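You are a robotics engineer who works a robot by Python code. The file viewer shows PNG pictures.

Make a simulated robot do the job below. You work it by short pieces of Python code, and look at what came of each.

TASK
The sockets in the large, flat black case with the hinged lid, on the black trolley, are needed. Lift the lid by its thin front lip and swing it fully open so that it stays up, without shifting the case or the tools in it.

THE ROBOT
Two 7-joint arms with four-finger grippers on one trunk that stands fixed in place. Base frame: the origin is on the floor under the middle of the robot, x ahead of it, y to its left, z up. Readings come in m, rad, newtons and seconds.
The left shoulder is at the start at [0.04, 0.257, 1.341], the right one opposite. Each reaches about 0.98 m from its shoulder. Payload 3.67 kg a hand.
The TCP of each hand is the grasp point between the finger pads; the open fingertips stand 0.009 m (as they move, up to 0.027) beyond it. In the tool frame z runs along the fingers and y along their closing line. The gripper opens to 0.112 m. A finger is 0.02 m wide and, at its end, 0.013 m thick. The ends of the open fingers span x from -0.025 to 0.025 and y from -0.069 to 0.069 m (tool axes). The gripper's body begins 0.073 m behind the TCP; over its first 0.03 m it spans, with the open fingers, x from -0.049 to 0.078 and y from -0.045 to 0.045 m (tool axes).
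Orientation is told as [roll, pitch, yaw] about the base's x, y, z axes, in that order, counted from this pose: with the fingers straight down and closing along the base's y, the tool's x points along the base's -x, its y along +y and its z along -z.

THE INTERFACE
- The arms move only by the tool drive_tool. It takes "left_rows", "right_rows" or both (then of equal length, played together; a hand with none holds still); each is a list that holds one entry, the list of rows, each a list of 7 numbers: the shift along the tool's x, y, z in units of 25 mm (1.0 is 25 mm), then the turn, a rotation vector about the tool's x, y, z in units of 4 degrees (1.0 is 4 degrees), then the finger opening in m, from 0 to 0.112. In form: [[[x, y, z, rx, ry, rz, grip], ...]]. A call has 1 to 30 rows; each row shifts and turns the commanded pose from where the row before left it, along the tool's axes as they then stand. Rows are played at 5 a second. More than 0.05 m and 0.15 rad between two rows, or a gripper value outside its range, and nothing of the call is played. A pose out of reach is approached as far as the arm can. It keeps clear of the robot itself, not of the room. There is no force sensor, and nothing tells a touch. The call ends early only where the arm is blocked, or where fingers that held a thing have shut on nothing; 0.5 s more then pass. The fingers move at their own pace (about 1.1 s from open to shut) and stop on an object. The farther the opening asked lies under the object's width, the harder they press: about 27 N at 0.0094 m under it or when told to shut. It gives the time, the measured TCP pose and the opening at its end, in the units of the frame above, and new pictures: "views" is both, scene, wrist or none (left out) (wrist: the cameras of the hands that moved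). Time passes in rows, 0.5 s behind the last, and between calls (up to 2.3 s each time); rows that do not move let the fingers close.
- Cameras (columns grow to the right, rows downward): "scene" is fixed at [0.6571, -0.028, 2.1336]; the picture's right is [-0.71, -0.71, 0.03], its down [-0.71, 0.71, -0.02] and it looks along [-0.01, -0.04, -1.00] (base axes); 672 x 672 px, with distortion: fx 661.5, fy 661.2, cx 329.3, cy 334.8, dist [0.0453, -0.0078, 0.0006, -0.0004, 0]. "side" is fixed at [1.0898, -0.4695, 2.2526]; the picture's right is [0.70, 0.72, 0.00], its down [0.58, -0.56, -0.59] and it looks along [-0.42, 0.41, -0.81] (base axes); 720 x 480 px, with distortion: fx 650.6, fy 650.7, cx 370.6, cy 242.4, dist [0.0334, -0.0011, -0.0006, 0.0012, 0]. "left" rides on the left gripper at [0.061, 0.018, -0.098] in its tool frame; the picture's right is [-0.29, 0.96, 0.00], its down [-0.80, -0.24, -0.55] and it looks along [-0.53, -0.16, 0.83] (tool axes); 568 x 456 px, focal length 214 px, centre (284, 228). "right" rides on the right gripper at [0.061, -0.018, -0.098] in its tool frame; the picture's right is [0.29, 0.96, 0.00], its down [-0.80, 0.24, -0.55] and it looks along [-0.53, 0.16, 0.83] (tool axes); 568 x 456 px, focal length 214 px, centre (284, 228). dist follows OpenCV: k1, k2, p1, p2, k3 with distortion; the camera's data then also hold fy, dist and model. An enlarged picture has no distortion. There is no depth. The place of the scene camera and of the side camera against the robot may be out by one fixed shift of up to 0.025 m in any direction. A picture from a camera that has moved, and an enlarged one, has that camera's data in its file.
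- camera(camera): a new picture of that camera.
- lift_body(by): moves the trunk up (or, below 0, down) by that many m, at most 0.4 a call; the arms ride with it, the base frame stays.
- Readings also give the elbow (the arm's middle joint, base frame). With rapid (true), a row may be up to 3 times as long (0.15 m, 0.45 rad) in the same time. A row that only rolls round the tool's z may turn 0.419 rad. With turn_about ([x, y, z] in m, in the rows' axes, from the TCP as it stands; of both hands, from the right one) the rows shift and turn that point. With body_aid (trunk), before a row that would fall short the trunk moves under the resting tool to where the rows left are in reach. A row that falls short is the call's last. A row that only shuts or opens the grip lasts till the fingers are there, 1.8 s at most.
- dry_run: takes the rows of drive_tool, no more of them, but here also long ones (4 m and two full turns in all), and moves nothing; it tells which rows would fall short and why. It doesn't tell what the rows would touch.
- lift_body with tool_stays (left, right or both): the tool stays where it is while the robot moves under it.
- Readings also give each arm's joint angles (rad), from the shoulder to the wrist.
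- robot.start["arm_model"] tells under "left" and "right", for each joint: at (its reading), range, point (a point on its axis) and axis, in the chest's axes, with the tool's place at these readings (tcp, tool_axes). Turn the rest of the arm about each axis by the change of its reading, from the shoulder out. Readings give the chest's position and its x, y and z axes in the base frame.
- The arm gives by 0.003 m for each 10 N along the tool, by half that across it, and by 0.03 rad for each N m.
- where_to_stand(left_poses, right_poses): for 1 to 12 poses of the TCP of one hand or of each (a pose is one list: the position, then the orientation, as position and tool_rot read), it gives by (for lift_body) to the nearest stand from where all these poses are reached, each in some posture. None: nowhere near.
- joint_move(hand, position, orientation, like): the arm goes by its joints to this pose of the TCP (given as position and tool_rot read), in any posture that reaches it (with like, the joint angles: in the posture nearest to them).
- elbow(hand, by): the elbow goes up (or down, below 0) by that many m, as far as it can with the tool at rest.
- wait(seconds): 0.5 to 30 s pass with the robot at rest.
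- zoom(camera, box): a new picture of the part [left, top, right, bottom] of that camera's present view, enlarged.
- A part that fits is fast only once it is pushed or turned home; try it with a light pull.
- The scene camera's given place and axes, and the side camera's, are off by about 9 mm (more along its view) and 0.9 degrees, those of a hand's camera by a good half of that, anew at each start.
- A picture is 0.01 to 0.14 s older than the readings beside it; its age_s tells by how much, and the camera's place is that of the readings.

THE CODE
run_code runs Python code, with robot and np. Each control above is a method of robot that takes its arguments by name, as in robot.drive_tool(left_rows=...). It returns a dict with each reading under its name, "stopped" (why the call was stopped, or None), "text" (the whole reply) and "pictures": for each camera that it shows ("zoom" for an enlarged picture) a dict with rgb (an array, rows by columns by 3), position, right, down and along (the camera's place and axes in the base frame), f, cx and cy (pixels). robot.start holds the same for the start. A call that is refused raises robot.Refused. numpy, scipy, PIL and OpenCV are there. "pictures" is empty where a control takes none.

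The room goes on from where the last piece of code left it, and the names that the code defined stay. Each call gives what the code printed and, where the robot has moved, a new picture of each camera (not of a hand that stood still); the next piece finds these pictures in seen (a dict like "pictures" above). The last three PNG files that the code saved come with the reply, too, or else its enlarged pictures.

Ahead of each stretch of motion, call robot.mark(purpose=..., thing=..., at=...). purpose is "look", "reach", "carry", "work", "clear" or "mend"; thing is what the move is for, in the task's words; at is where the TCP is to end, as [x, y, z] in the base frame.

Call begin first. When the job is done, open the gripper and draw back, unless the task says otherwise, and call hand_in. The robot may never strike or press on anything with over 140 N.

Request:
begin()

```text
The code runs in /workdir/runs/start0.
time_s: 0.0
left_position: [0.4123, 0.122, 1.4746]
left_tool_rot: [0.0, 0.002, 0.0]
left_finger_gap: 0.1123
left_joint angles: [2.168, 0.684, -1.36, 1.766, 2.19, -2.011, 1.276]
left_elbow: [0.2772, 0.4538, 1.5122]
right_position: [0.3934, -0.1748, 1.4937]
right_tool_rot: [-0.001, 0.001, 0.0]
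right_finger_gap: 0.1121
right_joint angles: [2.347, 0.815, -1.511, 1.803, -0.855, 2.011, -1.97]
right_elbow: [0.2287, -0.4902, 1.5259]
trunk travel left (down, up): [-0.461, 0.052]
chest position: [0.0048, -0.0004, 1.3404]
chest axes: [[1.0, 0.0002, -0.0039], [-0.0002, 1.0, 0.0002], [0.0039, -0.0002, 1.0]]
at 0 s; pictures: scene, right, left, side
```

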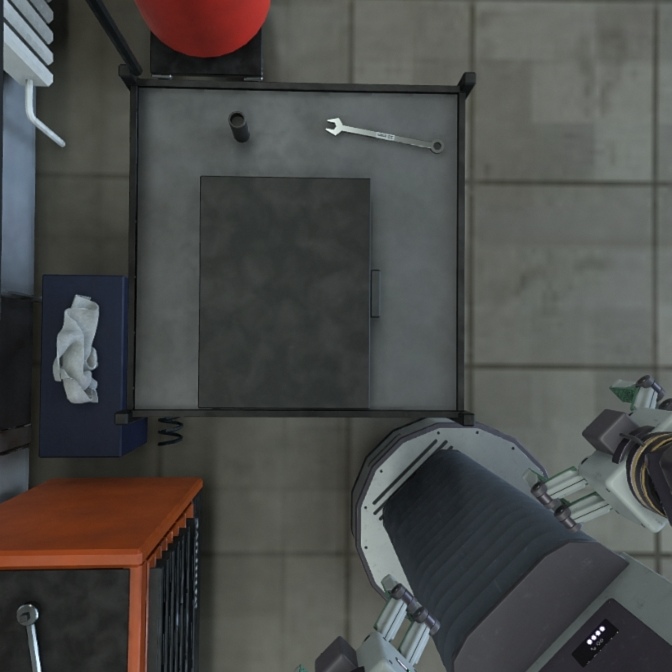

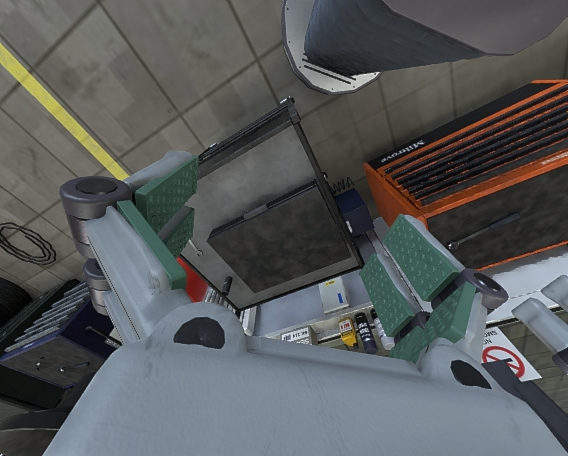

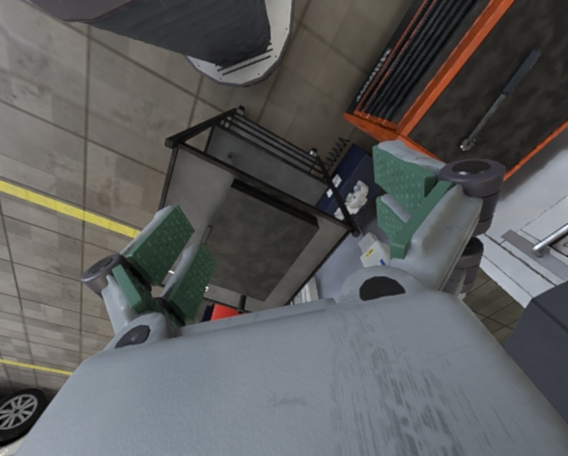

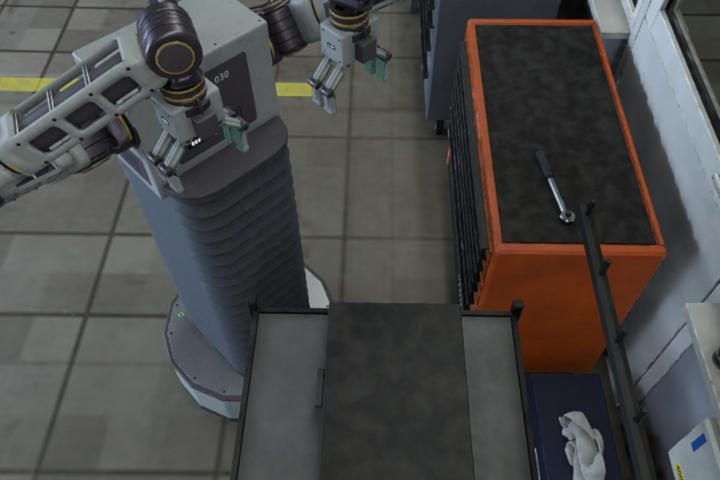

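```python
from PIL import Image
import json
print(robot.start.keys())
for k,v in robot.start['pictures'].items():
    print(k,{a:(b if a!='rgb' else b.shape) for a,b in v.items()})
print(robot.start['arm_model'])
z1=robot.zoom(camera='scene',box=[320,240,432,352])
z2=robot.zoom(camera='side',box=[260,340,380,440])
z3=robot.zoom(camera='right',box=[190,160,340,280])
for i,z in enumerate([z1,z2,z3]):
    p=z['pictures']['zoom']; print({a:(b if a!='rgb' else b.shape) for a,b in p.items()})
    Image.fromarray(p['rgb']).save(f'z{i}.png')
```

```text
dict_keys(['stopped', 'text', 'time_s', 'left_position', 'left_tool_rot', 'left_finger_gap', 'left_joint angles', 'left_elbow', 'right_position', 'right_tool_rot', 'right_finger_gap', 'right_joint angles', 'right_elbow', 'trunk travel left (down, up)', 'chest position', 'chest axes', 'pictures', 'arm_model'])
scene {'position': array([ 0.6571, -0.028 ,  2.1336]), 'right': array([-0.7066, -0.7069,  0.0318]), 'down': array([-0.7076,  0.7064, -0.0198]), 'along': array([-0.0084, -0.0365, -0.9993]), 'f': 661.5, 'cx': 329.3, 'cy': 334.8, 'fy': 661.2, 'dist': array([ 0.0453, -0.0078,  0.0006, -0.0004,  0.    ]), 'model': 'radial', 'age_s': 0.069, 'rgb': (672, 672, 3)}
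right {'position': array([ 0.3301, -0.1955,  1.5909]), 'right': array([-0.2882,  0.9576,  0.0012]), 'down': array([0.798 , 0.2395, 0.553 ]), 'along': array([ 0.5292,  0.1603, -0.8332]), 'f': 214.2, 'cx': 284.0, 'cy': 228.0, 'age_s': 0.031, 'rgb': (456, 568, 3)}
left {'position': array([0.3506, 0.1422, 1.573 ]), 'right': array([ 2.872e-01,  9.578e-01, -7.000e-04]), 'down': array([ 0.7984, -0.239 ,  0.5525]), 'along': array([ 0.5291, -0.1592, -0.8334]), 'f': 214.2, 'cx': 284.0, 'cy': 228.0, 'age_s': 0.031, 'rgb': (456, 568, 3)}
side {'position': array([ 1.0898, -0.4695,  2.2526]), 'right': array([0.6974, 0.7167, 0.    ]), 'down': array([ 0.579 , -0.5634, -0.5894]), 'along': array([-0.4224,  0.4111, -0.8078]), 'f': 650.6, 'cx': 370.6, 'cy': 242.4, 'fy': 650.7, 'dist': array([ 0.0334, -0.0011, -0.0006,  0.0012,  0.    ]), 'model': 'radial', 'age_s': 0.061, 'rgb': (480, 720, 3)}
{'left': {'at': [2.16752, 0.68417, -1.36031, 1.76558, 2.19091, -2.00992, 1.27584], 'range': [[-1.15192, 2.96706], [-0.40143, 2.56563], [-2.56563, 2.56563], [0.03491, 2.51327], [-2.86234, 2.86234], [-2.00713, 2.00713], [-3.00197, 3.00197]], 'point': [[0.0347, 0.1814, 0.001], [0.0347, 0.2569, 0.001], [0.1021, 0.3235, 0.0472], [0.2721, 0.4545, 0.1718], [0.3282, 0.3592, 0.2436], [0.399, 0.124, 0.3597], [0.3994, 0.124, 0.3047]], 'axis': [[0.0, -1.0, 0.0002], [-0.5652, 0.0002, 0.825], [-0.6393, -0.6322, -0.4378], [0.6617, -0.1621, -0.732], [-0.2607, 0.8657, -0.4274], [-0.9566, -0.2912, -0.0064], [-0.0069, 0.0005, 1.0]], 'slides': [False, False, False, False, False, False, False], 'tcp': [0.4005, 0.1239, 0.1382], 'tool_axes': [[-1.0, -0.0006, -0.0069], [-0.0006, 1.0, -0.0005], [0.0069, -0.0005, -1.0]]}, 'right': {'at': [2.34799, 0.81577, -1.51111, 1.80345, -0.85591, 2.01044, -1.97065], 'range': [[-1.15192, 2.96706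], [-0.40143, 2.56563], [-2.56563, 2.56563], [0.03491, 2.51327], [-2.86234, 2.86234], [-2.00713, 2.00713], [-3.00197, 3.00197]], 'point': [[0.0347, -0.1808, 0.0011], [0.0347, -0.2562, 0.0011], [0.0861, -0.333, 0.052], [0.2211, -0.49, 0.1887], [0.2846, -0.4012, 0.2627], [0.3795, -0.1747, 0.3789], [0.3799, -0.1747, 0.3239]], 'axis': [[0.0, -1.0, 0.0002], [0.704, -0.0002, -0.7102], [0.4867, -0.7281, 0.4827], [-0.7337, -0.0408, 0.6783], [0.3492, 0.8337, 0.4278], [-0.9212, 0.3891, -0.0065], [0.0069, -0.0003, -1.0]], 'slides': [False, False, False, False, False, False, False], 'tcp': [0.381, -0.1748, 0.1574], 'tool_axes': [[-1.0, -0.0001, -0.0069], [-0.0001, 1.0, -0.0003], [0.0069, -0.0003, -1.0]]}}
{'position': array([ 0.6571, -0.028 ,  2.1336]), 'right': array([-0.7066, -0.7069,  0.0318]), 'down': array([-0.7076,  0.7064, -0.0198]), 'along': array([-0.0084, -0.0365, -0.9993]), 'f': 3968.7, 'cx': 56.0, 'cy': 568.5, 'age_s': 0.069, 'rgb': (672, 672, 3)}
{'position': array([ 1.0898, -0.4695,  2.2526]), 'right': array([0.6974, 0.7167, 0.    ]), 'down': array([ 0.579 , -0.5634, -0.5894]), 'along': array([-0.4224,  0.4111, -0.8078]), 'f': 3150.2, 'cx': 604.8, 'cy': -472.3, 'age_s': 0.061, 'rgb': (482, 720, 3)}
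{'position': array([ 0.3301, -0.1955,  1.5909]), 'right': array([-0.2882,  0.9576,  0.0012]), 'down': array([0.798 , 0.2395, 0.553 ]), 'along': array([ 0.5292,  0.1603, -0.8332]), 'f': 811.2, 'cx': 355.9, 'cy': 258.3, 'age_s': 0.031, 'rgb': (456, 568, 3)}
at 0 s; pictures: z0.png, z1.png, z2.png
```

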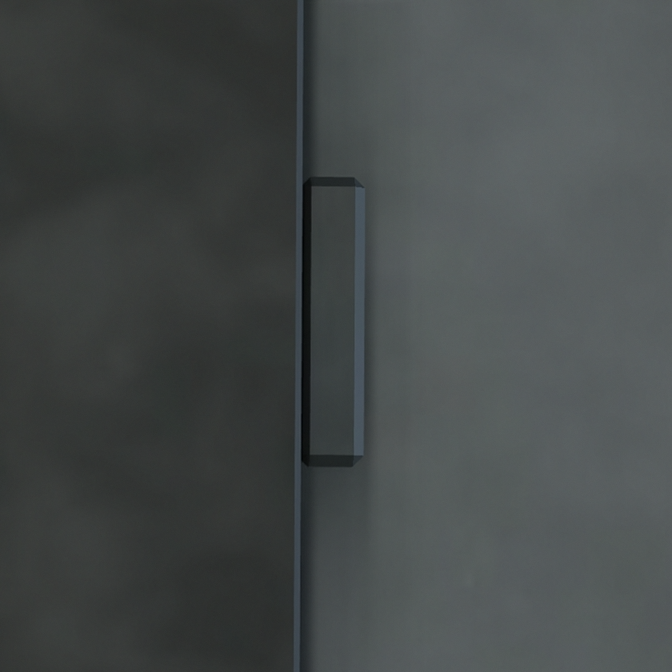

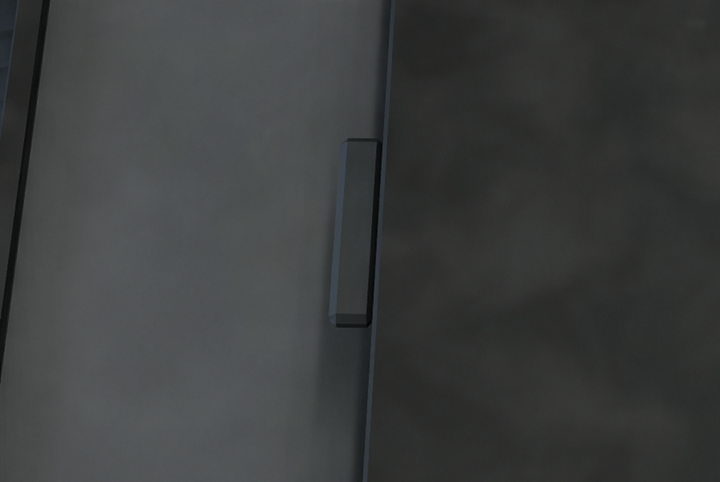

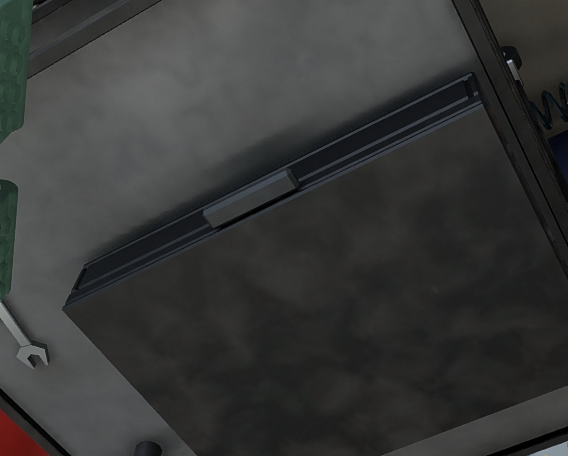

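```python
import cv2
Z={}
def zoom(name,cam,box,gain=1.0,gamma=None):
    p=robot.zoom(camera=cam,box=box)['pictures']['zoom']; Z[name]=p
    im=p['rgb'].astype(float)/255
    im=np.clip(im*gain,0,1)
    if gamma: im=im**gamma
    Image.fromarray((im*255).astype(np.uint8)).save(name+'.png'); return p
Z['z0']=z1['pictures']['zoom'];Z['z1']=z2['pictures']['zoom'];Z['z2']=z3['pictures']['zoom']
zoom('sc','scene',[150,150,430,430],2)
zoom('si','side',[230,280,530,480],2)
zoom('le','left',[150,120,374,300],2)
```

```text
at 0 s; pictures: sc.png, si.png, le.png
```

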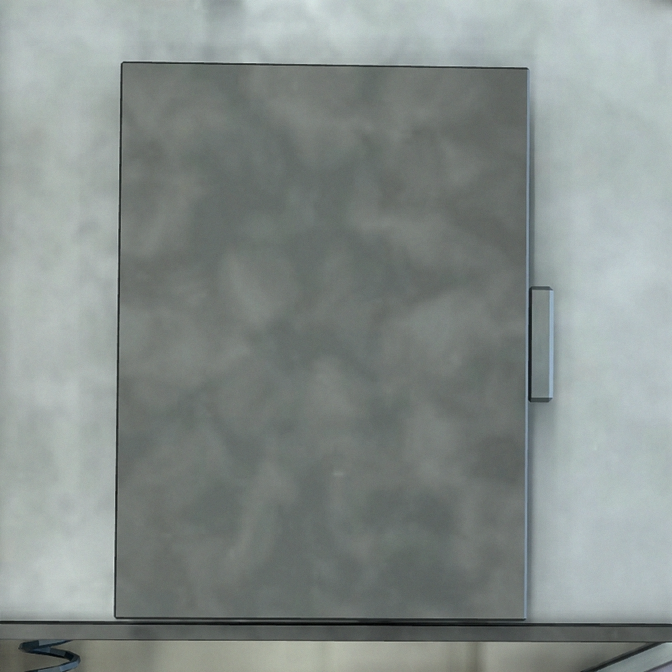

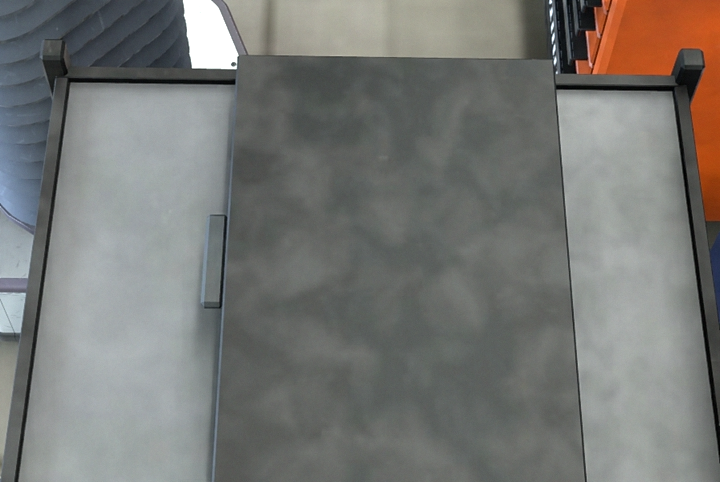

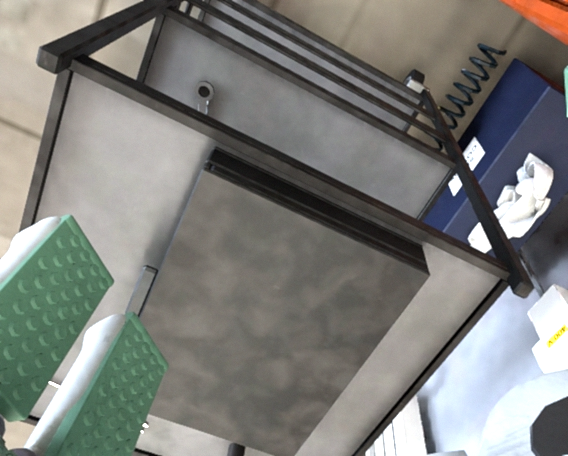

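```python
np.set_printoptions(precision=4,suppress=True)
def ray(p,uv):
    if isinstance(p,str): p=Z[p]
    u,v=uv
    if 'dist' in p:
        K=np.array([[p['f'],0,p['cx']],[0,p['fy'],p['cy']],[0,0,1]])
        x,y=cv2.undistortPoints(np.array([[[u,v]]],float),K,np.array(p['dist']))[0,0]
    else: x,y=(u-p['cx'])/p['f'],(v-p['cy'])/p['f']
    d=p['right']*x+p['down']*y+p['along']
    return np.array(p['position']),d/np.linalg.norm(d)
def tri(*obs):
    A=np.zeros((3,3));b=np.zeros(3);R=[ray(*o) for o in obs]
    for o,d in R:
        M=np.eye(3)-np.outer(d,d);A+=M;b+=M@o
    X=np.linalg.solve(A,b)
    return X,[round(float(np.linalg.norm(np.cross(X-o,d))),4) for o,d in R]
def onz(p,uv,z):
    o,d=ray(p,uv);return o+d*(z-o[2])/d[2]
def proj(p,X):
    if isinstance(p,str): p=Z[p]
    v=np.array(X)-p['position'];z=v@p['along']
    return np.array([p['cx']+p['f']*(v@p['right'])/z,p['cy']+p['f']*(v@p['down'])/z])
print('front-near',tri(('sc',(526,619)),('si',(238,56))),tri(('sc',(526,619)),('si',(238,56)),('le',(204,169)),('z2',(483,103))),tri(('le',(204,169)),('z2',(483,103))))
print('back-near',tri(('sc',(115,617)),('si',(553,60))),tri(('sc',(115,617)),('si',(553,60)),('le',(429,275))))
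print('front-far',tri(('sc',(528,68)),('z2',(63,309))))
print('lip near',tri(('z0',(354,456)),('z1',(347,141))),tri(('z0',(354,456)),('z1',(347,141)),('z2',(286,174))))
print('lip far',tri(('z0',(355,187)),('z1',(336,313))),tri(('z0',(355,187)),('z1',(336,313)),('z2',(206,215))))
zoom('r1','right',[225,190,285,238],2)
zoom('r2','right',[160,80,384,260],2)
zoom('r3','right',[290,165,350,213],2)
```

```text
front-near (array([ 0.5152, -0.031 ,  1.0499]), [0.0023, 0.0023]) (array([ 0.5174, -0.0403,  1.0633]), [0.0111, 0.0038, 0.0088, 0.0063]) (array([ 0.5146, -0.0479,  1.0667]), [0.0005, 0.0005])
back-near (array([0.7141, 0.1643, 1.0543]), [0.0013, 0.0013]) (array([0.713 , 0.1545, 1.0614]), [0.0095, 0.0055, 0.0147])
front-far (array([ 0.7817, -0.3017,  1.0606]), [0.0068, 0.0068])
lip near (array([ 0.6102, -0.1496,  1.0421]), [0.0021, 0.0021]) (array([ 0.6132, -0.1548,  1.0521]), [0.0078, 0.0012, 0.0089])
lip far (array([ 0.6628, -0.2024,  1.041 ]), [0.0018, 0.0018]) (array([ 0.6653, -0.2065,  1.0521]), [0.0071, 0.0004, 0.0075])
at 0 s; pictures: r1.png, r2.png, r3.png
```

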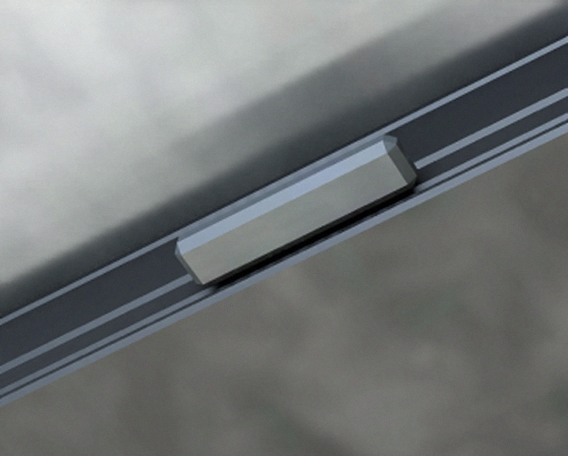

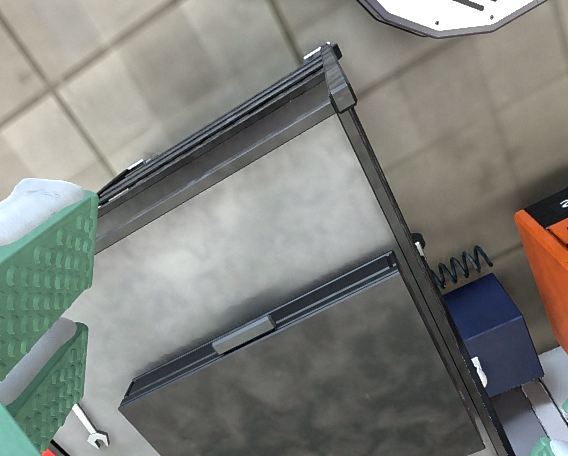

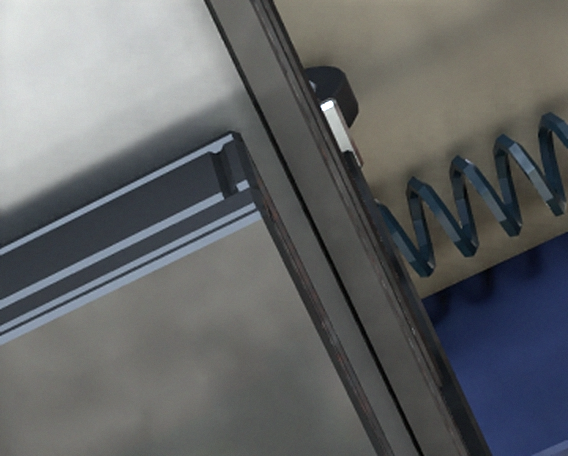

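```python
zoom('l1','left',[205,160,265,208],3,0.8)
zoom('l2','left',[285,200,345,248],3,0.8)
zoom('g1','side',[290,20,425,110],1.2)
```

```text
at 0 s; pictures: l1.png, l2.png, g1.png
```

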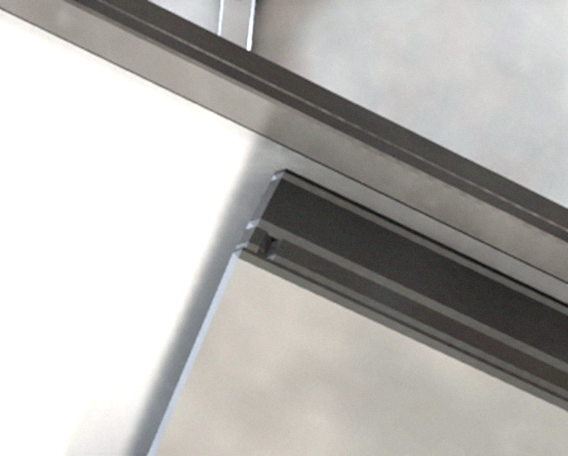

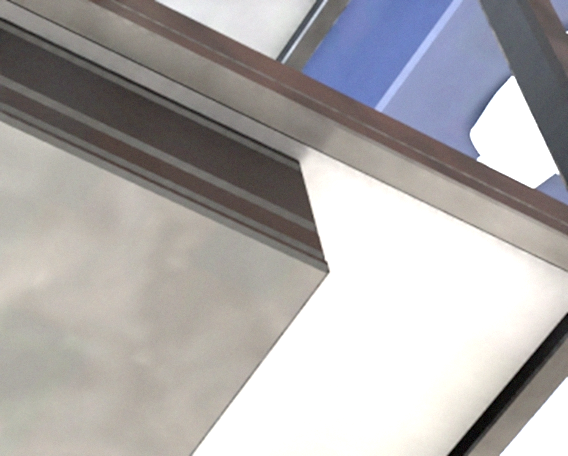

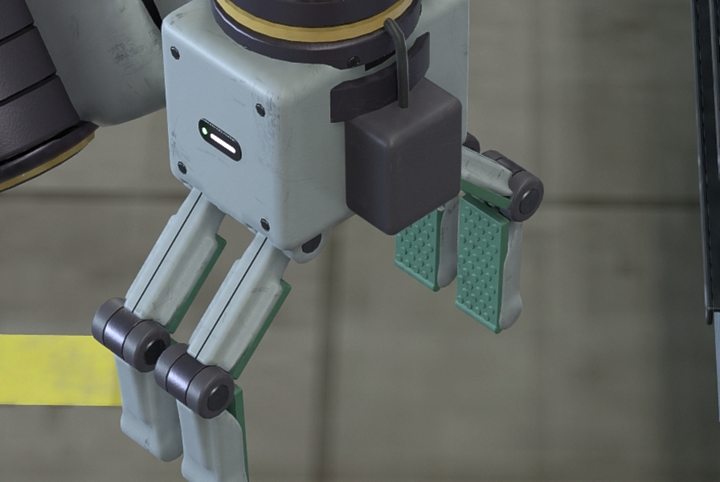

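```python
zoom('g2','side',[110,70,305,200],1.2)
zoom('g3','scene',[502,370,672,540],1.2)
zoom('g4','left',[70,110,520,370],1.0)
```

```text
at 0 s; pictures: g2.png, g3.png, g4.png
```

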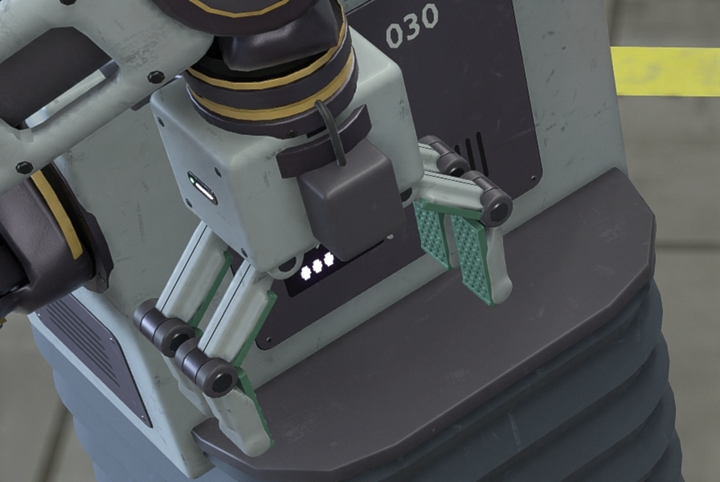

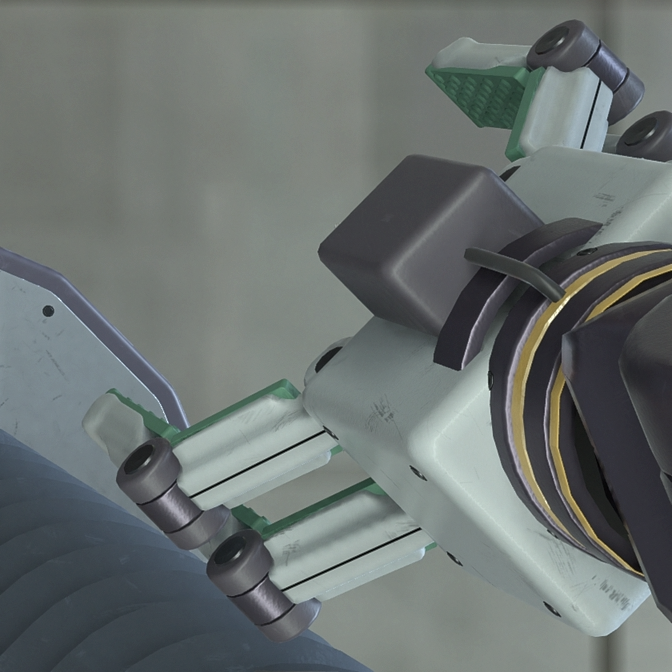

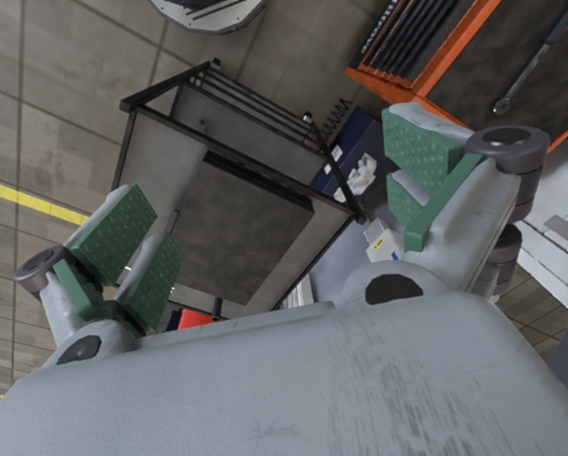

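```python
zoom('s1','scene',[364,340,476,452],2.2)
zoom('s2','scene',[108,340,220,452],2.2)
zoom('s3','scene',[316,90,452,226],2.0)
```

```text
at 0 s; pictures: s1.png, s2.png, s3.png
```

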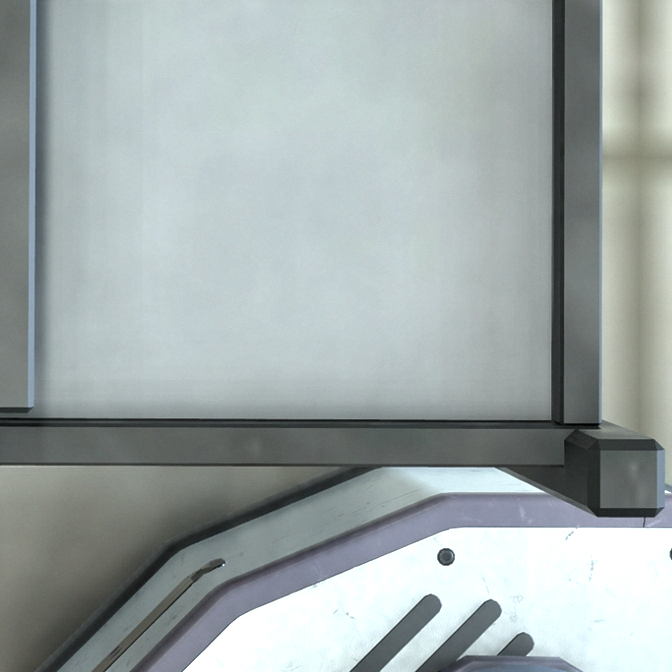

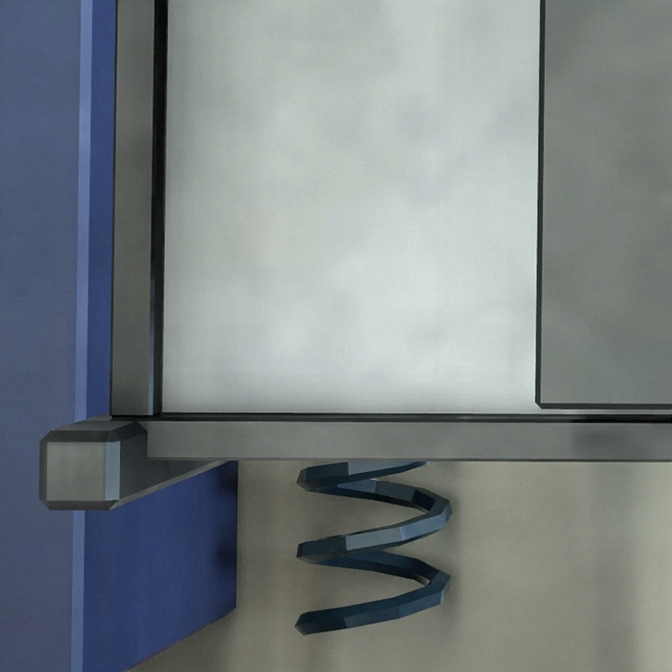

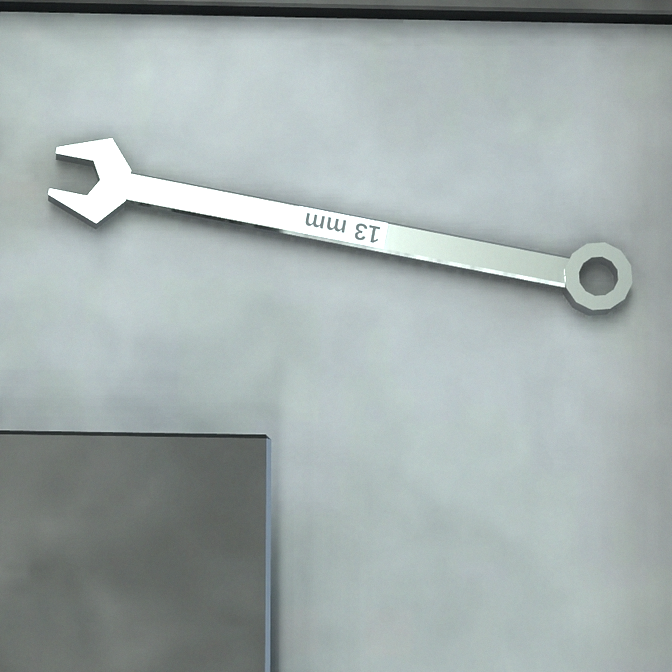

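```python
zoom('r4','right',[180,215,250,271],2.0)
zoom('r5','right',[215,215,375,343],2.0)
zoom('s4','side',[440,180,720,480],1.5)
```

```text
at 0 s; pictures: r4.png, r5.png, s4.png
```

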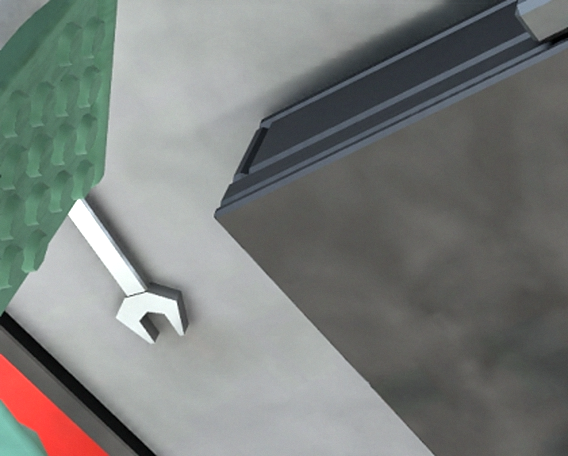

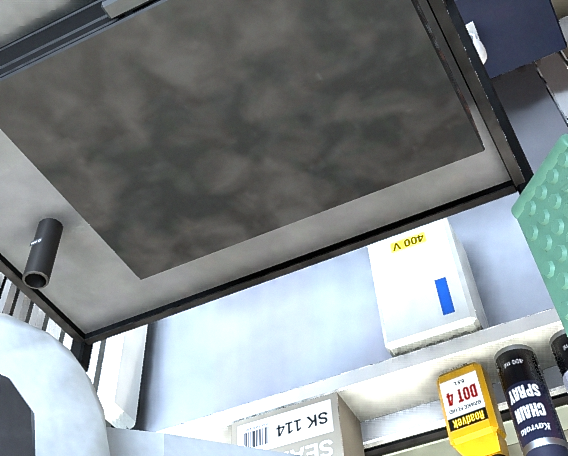

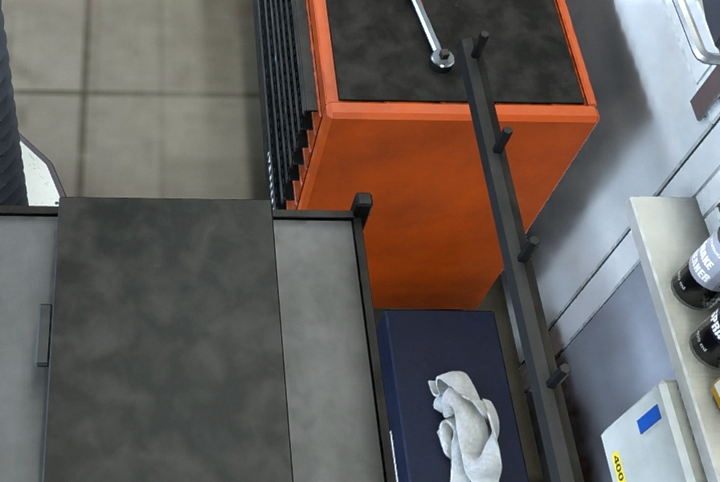

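```python
from scipy.optimize import least_squares
from scipy.spatial.transform import Rotation as Rot
camof={'z0':'scene','sc':'scene','s1':'scene','s2':'scene','s3':'scene','g3':'scene','z1':'side','si':'side','s4':'side','g1':'side','g2':'side','z2':'right','r1':'right','r2':'right','r3':'right','r4':'right','r5':'right','le':'left','l1':'left','l2':'left','g4':'left'}
R0=np.diag([-1.,1,-1])
def toolR(rpy): return Rot.from_euler('xyz',rpy).as_matrix()@R0
S=robot.start
def tp(h,p): return np.array(S[h+'_position'])+toolR(S[h+'_tool_rot'])@np.array(p)
for nm,h in [('g1','left'),('g2','right'),('g3','right'),('le','left'),('g4','left'),('r2','right')]:
    print(nm,[(sx,sy,proj(nm,tp(h,[sx,sy*0.056,0.009])).round(0)) for sy in(-1,1) for sx in(-0.025,-0.005,0.005,0.025)])
zoom('r6','right',[440,320,568,456],2.0)
zoom('s5','scene',[0,0,200,200],2.0)
zoom('l3','left',[320,200,440,300],2.0)
```

```text
g1 [(-0.025, -1, array([211., 523.])), (-0.005, -1, array([170., 492.])), (0.005, -1, array([150., 477.])), (0.025, -1, array([110., 447.])), (-0.025, 1, array([457., 362.])), (-0.005, 1, array([416., 334.])), (0.005, 1, array([395., 320.])), (0.025, 1, array([355., 293.]))]
g2 [(-0.025, -1, array([247., 468.])), (-0.005, -1, array([220., 442.])), (0.005, -1, array([206., 429.])), (0.025, -1, array([180., 403.])), (-0.025, 1, array([463., 330.])), (-0.005, 1, array([436., 306.])), (0.005, 1, array([422., 294.])), (0.025, 1, array([395., 271.]))]
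g3 [(-0.025, -1, array([486.,  16.])), (-0.005, -1, array([542.,  72.])), (0.005, -1, array([570., 101.])), (0.025, -1, array([627., 157.])), (-0.025, 1, array([175., 335.])), (-0.005, 1, array([231., 392.])), (0.005, 1, array([260., 420.])), (0.025, 1, array([316., 477.]))]
le [(-0.025, -1, array([163., 377.])), (-0.005, -1, array([127., 322.])), (0.005, -1, array([106., 291.])), (0.025, -1, array([ 60., 221.])), (-0.025, 1, array([588., 279.])), (-0.005, 1, array([584., 207.])), (0.005, 1, array([581., 166.])), (0.025, 1, array([576.,  71.]))]
g4 [(-0.025, -1, array([182., 264.])), (-0.005, -1, array([164., 237.])), (0.005, -1, array([154., 221.])), (0.025, -1, array([131., 187.])), (-0.025, 1, array([394., 216.])), (-0.005, 1, array([392., 180.])), (0.005, 1, array([390., 159.])), (0.025, 1, array([388., 112.]))]
r2 [(-0.025, -1, array([ 66., 389.])), (-0.005, -1, array([ 70., 317.])), (0.005, -1, array([ 72., 276.])), (0.025, -1, array([ 77., 182.])), (-0.025, 1, array([490., 485.])), (-0.005, 1, array([527., 431.])), (0.005, 1, array([547., 400.])), (0.025, 1, array([594., 331.]))]
at 0 s; pictures: r6.png, s5.png, l3.png
```

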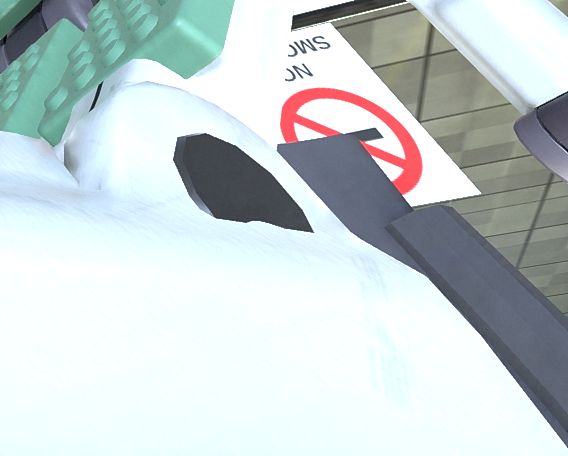

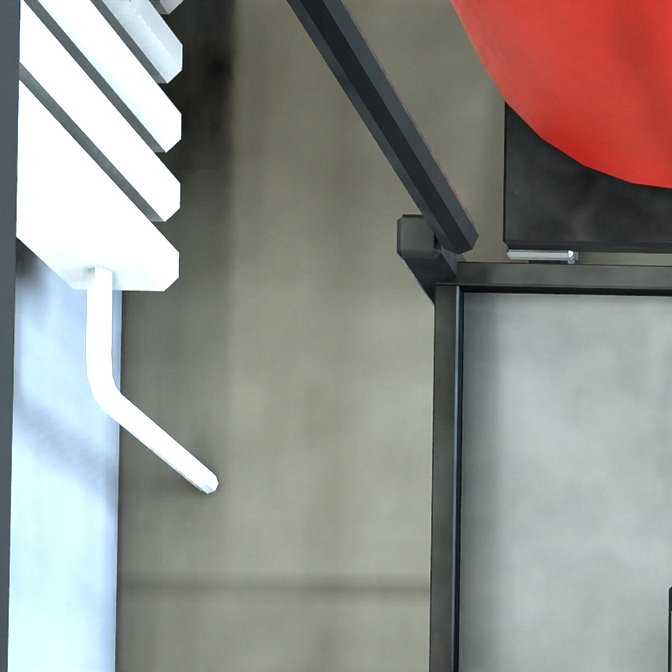

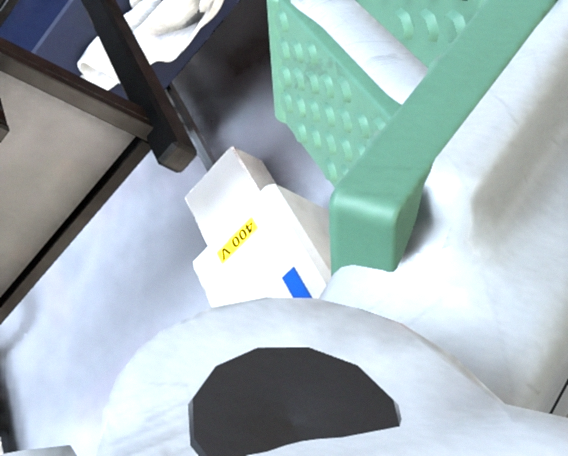

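```python
obs={
'FN':[('s1',(28,407)),('si',(239,56)),('l1',(239,258)),('r3',(261,219))],
'BN':[('s2',(541,404)),('si',(552,60)),('l2',(328,272)),('r5',(483,151))],
'FF':[('s3',(266,438)),('r4',(217,219))],
'BF':[('sc',(123,64)),('r5',(141,279))],
'LN':[('z0',(354,456)),('z1',(347,141)),('r1',(387,153))],
'LF':[('z0',(355,187)),('z1',(336,313)),('r1',(183,254))],
'LN2':[('z0',(310,456)),('z1',(377,142)),('r1',(406,184))],
'LF2':[('z0',(311,187)),('z1',(367,314)),('r1',(203,283))],
'postF':[('s1',(629,479)),('si',(52,47)),('r2',(344,101)),('le',(46,60))],
'postB':[('s2',(76,471)),('si',(693,57)),('le',(524,289))],
'wr1':[('s3',(56,150)),('r4',(153,343))],
'wr2':[('s3',(48,192)),('r4',(181,335))],
'rimF':[('s1',(563,424)),('si',(68,79))],
'rimB':[('s2',(150,416)),('si',(675,86))],
'spot':[('sc',(338,474)),('si',(382,158)),('r5',(319,76))],
}
fixed=[('g1',(497,333),tp('left',[-.025,.056,.009])),('g1',(395,264),tp('left',[.025,.056,.009])),
('g2',(491,308),tp('right',[-.025,.056,.009])),('g2',(421,247),tp('right',[.025,.056,.009])),
('g3',(426,70),tp('right',[-.025,-.056,.009])),('g3',(112,389),tp('right',[-.025,.056,.009]))]
cams=['scene','side','left','right']
def corr(p,c):
    q=dict(p);R=Rot.from_rotvec(c[3:]).as_matrix()
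    q['position']=p['position']+c[:3]
    for k in('right','down','along'): q[k]=R@p[k]
    return q
names=list(obs)
X0=np.array([tri(*obs[k])[0] for k in names])
def res(x):
    C={c:x[6*i:6*i+6] for i,c in enumerate(cams)};sh=x[24:27];P=dict(zip(names,x[27:].reshape(-1,3)));r=[]
    for k in names:
        for z,uv in obs[k]:
            r+=list((proj(corr(Z[z],C[camof[z]]),P[k])-uv)/(2.5 if k.startswith(('post','rim')) else 1.2))
    for z,uv,X in fixed: r+=list((proj(corr(Z[z],C[camof[z]]),X)-uv)/5)
    for c in cams:
        if c in('scene','side'): r+=list((C[c][:3]-sh)/0.007)+list(C[c][3:]/0.011)
        else: r+=list(C[c][:3]/0.003)+list(C[c][3:]/0.007)
    r+=list(sh/0.013)
    r+=[(P[k][2]-P['FN'][2])/0.0005 for k in('BN','FF','BF')]
    r+=list((P['FN']+P['BF']-P['BN']-P['FF'])/0.0005)
    return np.array(r)
sol=least_squares(res,np.r_[np.zeros(27),X0.ravel()])
print('rms',np.sqrt(np.mean(sol.fun**2)))
C={c:sol.x[6*i:6*i+6] for i,c in enumerate(cams)};P=dict(zip(names,sol.x[27:].reshape(-1,3)))
cov=np.linalg.inv(sol.jac.T@sol.jac);print('sd',np.sqrt(np.diag(cov))[27:30])
for c in cams: print(c,C[c])
u=P['FF']+P['BF']-P['FN']-P['BN'];u[2]=0;u/=np.linalg.norm(u);ez=np.array([0,0,1.]);n=np.cross(ez,u)
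O=(P['FN']+P['FF'])/2
def loc(X): return np.array([(X-O)@u,(X-O)@n,X[2]])
print('u',u,'n',n,'O',O)
for k in names: print(k,P[k],loc(P[k]))
def cz(z): return corr(Z[z],C[camof[z]])
def onplane(p,uv,X,N):
    o,d=ray(p,uv);return o+d*((X-o)@N)/(d@N)
# side face (near end), heights
for uv in[(286,170),(282,179),(262,219),(257,227),(243,251),(239,258)]: print('l1',uv,loc(onplane(cz('l1'),uv,P['FN']-0.0015*u,u)))
for uv in[(299,160),(301,169),(314,222),(317,234),(321,246),(326,264)]: print('l2',uv,loc(onplane(cz('l2'),uv,P['FN']-0.0015*u,u)))
for uv in[(560,37),(560,45),(560,92),(560,103),(560,115),(560,122),(560,127),(560,135)]: print('r1',uv,loc(onplane(cz('r1'),uv,P['FN']-0.0015*n,n)))
camof.update(r6='right',s5='scene')
X,e=tri((cz('r6'),(381,133)),(cz('s4'),(485,34)));print('peg',X,e,loc(X))
X,e=tri((cz('r6'),(278,146)),(cz('s4'),(459,58)));print('rail',X,e,loc(X))
```

```text
rms 0.36036870393901255
sd [0.0019 0.0018 0.0047]
scene [-0.0062 -0.0153 -0.001  -0.005  -0.0048  0.0083]
side [-0.0091 -0.0107 -0.0084  0.0004 -0.0036  0.0017]
left [-0.0012  0.0002  0.0021  0.0035 -0.0041 -0.0016]
right [-0.0002 -0.0037 -0.0008 -0.002   0.0027 -0.0016]
u [ 0.7081 -0.7062  0.    ] n [ 0.7062  0.7081 -0.    ] O [ 0.6503 -0.1819  1.0601]
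FN [ 0.5184 -0.0504  1.0601] [-0.1863 -0.      1.0601]
BN [0.7113 0.1433 1.06  ] [-0.1865  0.2734  1.06  ]
FF [ 0.7822 -0.3135  1.0602] [0.1863 0.     1.0602]
BF [ 0.975  -0.1198  1.06  ] [0.186  0.2733 1.06  ]
LN [ 0.6121 -0.1678  1.0544] [-0.037  -0.0169  1.0544]
LF [ 0.6642 -0.2195  1.0538] [ 0.0364 -0.0168  1.0538]
LN2 [ 0.6207 -0.1594  1.0541] [-0.0369 -0.005   1.0541]
LF2 [ 0.6728 -0.2112  1.0535] [ 0.0365 -0.0048  1.0535]
postF [ 0.3833 -0.1555  1.0345] [-0.2078 -0.1698  1.0345]
postB [0.7888 0.2513 1.03  ] [-0.2079  0.4046  1.03  ]
wr1 [ 0.9129 -0.3472  0.9995] [0.3026 0.0684 0.9995]
wr2 [ 0.9042 -0.3351  0.9996] [0.2879 0.0709 0.9996]
rimF [ 0.3994 -0.1567  0.9993] [-0.1955 -0.1593  0.9993]
rimB [0.789  0.2334 1.0023] [-0.1951  0.392   1.0023]
spot [ 0.6754 -0.0296  1.0592] [-0.0897  0.1256  1.0592]
l1 (286, 170) [-0.1878  0.0006  0.997 ]
l1 (282, 179) [-0.1878  0.0008  1.0042]
l1 (262, 219) [-0.1878  0.0009  1.0348]
l1 (257, 227) [-0.1878  0.0007  1.0409]
l1 (243, 251) [-0.1878  0.0003  1.0583]
l1 (239, 258) [-0.1878  0.0002  1.0632]
l2 (299, 160) [-0.1878  0.2718  0.996 ]
l2 (301, 169) [-0.1878  0.2717  1.0019]
l2 (314, 222) [-0.1878  0.2715  1.0346]
l2 (317, 234) [-0.1878  0.2715  1.0416]
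l2 (321, 246) [-0.1878  0.2719  1.0482]
l2 (326, 264) [-0.1878  0.2721  1.0582]
r1 (560, 37) [-0.087  -0.0015  0.9947]
r1 (560, 45) [-0.087  -0.0015  1.0008]
r1 (560, 92) [-0.087  -0.0015  1.0345]
r1 (560, 103) [-0.087  -0.0015  1.0419]
r1 (560, 115) [-0.087  -0.0015  1.0499]
r1 (560, 122) [-0.087  -0.0015  1.0545]
r1 (560, 127) [-0.087  -0.0015  1.0577]
r1 (560, 135) [-0.087  -0.0015  1.0628]
peg [0.7516 0.4685 1.2778] [0.0741, 0.0741] [-0.3876  0.5321  1.2778]
rail [0.7668 0.3916 1.2935] [0.0634, 0.0634] [-0.3225  0.4884  1.2935]
at 0 s; pictures: none, as the robot has not moved
```

```python
def plane(p,a,b):
    o,d1=ray(p,a);_,d2=ray(p,b);N=np.cross(d1,d2);return o,N/np.linalg.norm(N)
o1,N1=plane(cz('s5'),(21,0),(8,672))
for uv in[(459,58),(546,480),(463,40),(558,480)]:
    X=onplane(cz('s4'),uv,o1,N1);print(uv,X,loc(X))
for uv in[(300,186),(300,178)]: print('lipfront',loc(onplane(cz('r1'),uv,O-0.0197*n,n)))
AM=S['arm_model']
def fk(h,q,chest=None,axes=None):
    m=AM[h];R=np.eye(3);t=np.zeros(3);pts=[]
    for i in range(7):
        a=np.array(m['axis'][i]);a/=np.linalg.norm(a);p=np.array(m['point'][i]);pts.append(R@p+t)
        Ri=Rot.from_rotvec(a*(q[i]-m['at'][i])).as_matrix()
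        t=t+R@(p-Ri@p);R=R@Ri
    c=np.array(S['chest position'] if chest is None else chest);A=np.array(S['chest axes'] if axes is None else axes).T
    return c+A@(R@np.array(m['tcp'])+t),A@R@np.array(m['tool_axes']).T,np.array([c+A@p for p in pts])
def ik(h,p,R,q0,chest=None,w=0.01):
    rg=np.array(AM[h]['range']);q0=np.clip(q0,rg[:,0]+1e-3,rg[:,1]-1e-3)
    def f(q):
        pp,RR,_=fk(h,q,chest)
        return np.r_[(pp-p)*10,Rot.from_matrix(RR@R.T).as_rotvec()*2,w*(q-q0)]
    s=least_squares(f,q0,bounds=(rg[:,0],rg[:,1]),max_nfev=60)
    return s.x,np.linalg.norm(s.fun[:3])/10,np.linalg.norm(s.fun[3:6])/2
for h in('left','right'): print(fk(h,S[h+'_joint angles']),S[h+'_position'])
```

```text
(459, 58) [0.8604 0.172  1.4698] [-0.1012  0.399   1.4698]
(546, 480) [ 1.128  -0.1384  1.5386] [0.3076 0.3682 1.5386]
(463, 40) [0.8025 0.3323 1.3094] [-0.2554  0.4716  1.3094]
(558, 480) [ 1.1451 -0.0571  1.385 ] [0.2622 0.4377 1.385 ]
lipfront [-0.0083 -0.0197  1.0542]
lipfront [-0.0076 -0.0197  1.0485]
(array([0.4057, 0.1237, 1.4772]), array([[-1.    , -0.0008,  0.0042],
       [-0.0008,  1.    ,  0.0011],
       [-0.0042,  0.0011, -1.    ]]), array([[0.0395, 0.181 , 1.3413],
       [0.0395, 0.2565, 1.3413],
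       [0.107 , 0.3231, 1.3873],
       [0.2774, 0.4541, 1.5114],
       [0.3337, 0.3587, 1.583 ],
       [0.4048, 0.1235, 1.6987],
       [0.405 , 0.1235, 1.6437]])) [0.4123, 0.122, 1.4746]
(array([ 0.3864, -0.175 ,  1.496 ]), array([[-1.    , -0.0003,  0.0011],
       [-0.0003,  1.    , -0.0005],
       [-0.0011, -0.0005, -1.    ]]), array([[ 0.0395, -0.1812,  1.3413],
       [ 0.0396, -0.2566,  1.3413],
       [ 0.0913, -0.3333,  1.392 ],
       [ 0.227 , -0.4902,  1.5281],
       [ 0.2909, -0.4014,  1.6018],
       [ 0.3862, -0.1748,  1.7175],
       [ 0.3863, -0.1748,  1.6625]])) [0.3934, -0.1748, 1.4937]
at 0 s; pictures: none, as the robot has not moved
```

```python
G=dict(O=O.copy(),u=u.copy(),n=n.copy(),hn=0.275,hz=1.038,rf=0.2768,tl=0.011)
def tipz(g):
    # fingertip beyond TCP vs opening (arc of the finger link), rough
    return np.interp(g,[0,0.03,0.05,0.07,0.09,0.112],[0.0255,0.027,0.026,0.023,0.0175,0.009])
def lidaxes(th):
    th=np.radians(th);n=G['n']
    return -n*np.cos(th)+ez*np.sin(th), ez*np.cos(th)+n*np.sin(th)
def hinge():
    H=G['O']+G['n']*G['hn'];H[2]=G['hz'];return H
def pose(th,psi,tau,g=0.03,side=1,gapr=0.005,uu=0.0,dt=0.0):
    er,et=lidaxes(th);ps,ta=np.radians([psi,tau]);u=G['u']
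    zp=u*np.cos(ps)-er*np.sin(ps); xo=u*np.sin(ps)+er*np.cos(ps)
    z=zp*np.cos(ta)-et*np.sin(ta); x=side*xo; y=np.cross(z,x)
    L=0.013/np.sin(ps)
    corner=hinge()+u*uu+er*(G['rf']+gapr)+et*(G['tl']+dt-0.5*L*np.tan(ta))
    # the pad that leads radially sets the gap
    corner=corner+er*abs((y@er))*(g/2)
    return corner+xo*0.025-z*tipz(g),np.c_[x,y,z]
def sched(th):
    return np.interp(th,[0,90,120],[45,30,28]),np.interp(th,[0,40,90,120],[26,6,-16,-30])
for side in(1,-1):
    q=np.array(S['left_joint angles']);p0=np.array(S['left_position']);Ra=toolR(S['left_tool_rot'])
    p1,Rb=pose(0,*sched(0),side=side,gapr=0.05)
    rv=Rot.from_matrix(Rb@Ra.T).as_rotvec();print('side',side,'turn',np.degrees(np.linalg.norm(rv)),p1)
    for s in np.linspace(0,1,21):
        q,e1,e2=ik('left',p0+(p1-p0)*s,Rot.from_rotvec(rv*s).as_matrix()@Ra,q)
        if round(s*20)%4==0: print(round(s,2),q.round(2),round(e1,4),round(e2,3),fk('left',q)[2][[3,5]].round(2).tolist())
    for th in range(0,121,5):
        p,R=pose(th,*sched(th),side=side);q,e1,e2=ik('left',p,R,q)
        if th%15==0: print(th,p,q.round(2),round(e1,4),round(e2,3),fk('left',q)[2][[3,5]].round(2).tolist())
```

```text
side 1 turn 106.42013155088988 [ 0.5862 -0.247   1.0564]
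0.0 [ 2.16  0.68 -1.37  1.75  2.18 -2.01  1.26] 0.0 0.0 [[0.28, 0.45, 1.51], [0.41, 0.12, 1.7]]
0.2 [ 2.08  0.67 -1.45  1.92  1.96 -1.64  1.61] 0.0 0.0 [[0.3, 0.45, 1.49], [0.4, 0.08, 1.61]]
0.4 [ 2.01  0.57 -1.58  2.03  1.6  -1.34  2.08] 0.0 0.0 [[0.32, 0.42, 1.47], [0.39, 0.02, 1.5]]
0.6 [ 1.9   0.35 -1.73  2.    1.12 -1.24  2.66] 0.0 0.0 [[0.36, 0.35, 1.45], [0.38, -0.05, 1.39]]
0.8 [ 1.51  0.09 -1.68  1.77  0.55 -1.46  3.  ] 0.0 0.0 [[0.39, 0.26, 1.32], [0.38, -0.14, 1.27]]
1.0 [ 0.91 -0.23 -1.41  1.29 -0.24 -1.49  3.  ] 0.0 0.0 [[0.31, 0.15, 1.14], [0.39, -0.25, 1.15]]
0 [ 0.618  -0.2151  1.0564] [ 0.93 -0.15 -1.38  1.32 -0.22 -1.44  2.98] 0.0 0.0 [[0.32, 0.17, 1.14], [0.42, -0.22, 1.15]]
15 [ 0.6273 -0.2022  1.1368] [ 0.96 -0.08 -1.22  1.5  -0.1  -1.43  2.95] 0.0 0.0 [[0.33, 0.2, 1.15], [0.43, -0.18, 1.24]]
30 [ 0.6509 -0.1753  1.2102] [ 0.98 -0.03 -1.05  1.59  0.03 -1.39  2.94] 0.0 0.0 [[0.34, 0.22, 1.16], [0.46, -0.13, 1.32]]
45 [ 0.6871 -0.1364  1.2719] [ 1.01  0.01 -0.87  1.6   0.16 -1.35  2.95] 0.0 0.0 [[0.35, 0.23, 1.17], [0.5, -0.07, 1.38]]
60 [ 0.7329 -0.0881  1.3187] [ 1.04  0.02 -0.7   1.54  0.29 -1.3   2.96] 0.0 0.0 [[0.36, 0.24, 1.19], [0.55, -0.01, 1.42]]
75 [ 0.7857 -0.0333  1.3479] [ 1.09  0.03 -0.54  1.41  0.4  -1.25  2.98] 0.0 0.0 [[0.36, 0.25, 1.2], [0.61, 0.05, 1.45]]
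90 [0.8426 0.025  1.3565] [ 1.16  0.02 -0.4   1.2   0.48 -1.2   3.  ] 0.0 0.0 [[0.37, 0.25, 1.23], [0.67, 0.11, 1.46]]
105 [0.9001 0.0821 1.3441] [ 1.3  -0.01 -0.27  0.86  0.51 -1.14  3.  ] 0.0 0.0 [[0.39, 0.25, 1.28], [0.73, 0.17, 1.46]]
120 [0.954  0.1351 1.311 ] [ 1.61 -0.04 -0.17  0.17  0.59 -0.91  2.91] 0.0075 0.031 [[0.39, 0.24, 1.39], [0.79, 0.22, 1.44]]
side -1 turn 106.30490107224517 [ 0.5862 -0.247   1.0564]
0.0 [ 2.16  0.68 -1.37  1.75  2.18 -2.01  1.26] 0.0 0.0 [[0.28, 0.45, 1.51], [0.41, 0.12, 1.7]]
0.2 [ 2.1   0.49 -1.47  1.83  1.9  -1.89  1.08] 0.0 0.0 [[0.32, 0.39, 1.51], [0.4, 0.02, 1.61]]
0.4 [ 2.05  0.28 -1.61  1.83  1.6  -1.76  0.93] 0.0 0.0 [[0.35, 0.32, 1.5], [0.39, -0.08, 1.5]]
0.6 [ 2.    0.05 -1.79  1.75  1.31 -1.62  0.8 ] 0.0 0.0 [[0.36, 0.24, 1.48], [0.38, -0.15, 1.39]]
0.8 [ 1.92 -0.2  -2.    1.58  1.05 -1.46  0.69] 0.0 0.0 [[0.36, 0.16, 1.44], [0.38, -0.21, 1.27]]
1.0 [ 1.69 -0.4  -2.16  1.29  0.71 -1.32  0.52] 0.0 0.0 [[0.35, 0.09, 1.36], [0.39, -0.25, 1.15]]
0 [ 0.618  -0.2151  1.0564] [ 1.71 -0.32 -2.19  1.32  0.69 -1.27  0.52] 0.0 0.0 [[0.36, 0.12, 1.37], [0.42, -0.22, 1.15]]
15 [ 0.6273 -0.2022  1.1368] [ 1.83 -0.14 -2.05  1.5   0.7  -1.19  0.57] 0.0 0.0 [[0.38, 0.18, 1.42], [0.43, -0.18, 1.24]]
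30 [ 0.6509 -0.1753  1.2102] [ 1.9   0.05 -1.95  1.59  0.73 -1.07  0.6 ] 0.0 0.0 [[0.38, 0.24, 1.44], [0.46, -0.13, 1.32]]
45 [ 0.6871 -0.1364  1.2719] [ 1.92  0.21 -1.86  1.6   0.8  -0.95  0.6 ] 0.0 0.0 [[0.37, 0.3, 1.45], [0.5, -0.07, 1.38]]
60 [ 0.7329 -0.0881  1.3187] [ 1.91  0.33 -1.79  1.54  0.92 -0.82  0.57] 0.0 0.0 [[0.37, 0.34, 1.45], [0.55, -0.01, 1.42]]
75 [ 0.7857 -0.0333  1.3479] [ 1.87  0.4  -1.72  1.41  1.1  -0.72  0.49] 0.0 0.0 [[0.36, 0.37, 1.44], [0.61, 0.05, 1.45]]
90 [0.8426 0.025  1.3565] [ 1.81  0.42 -1.65  1.2   1.31 -0.67  0.37] 0.0 0.0 [[0.36, 0.37, 1.42], [0.67, 0.11, 1.46]]
105 [0.9001 0.0821 1.3441] [ 1.73  0.33 -1.54  0.86  1.55 -0.72  0.17] 0.0 0.0 [[0.38, 0.34, 1.4], [0.73, 0.17, 1.46]]
120 [0.954  0.1351 1.311 ] [ 1.68  0.04 -1.35  0.17  1.74 -0.83 -0.18] 0.0075 0.031 [[0.39, 0.24, 1.39], [0.79, 0.22, 1.44]]
at 0 s; pictures: none, as the robot has not moved
```

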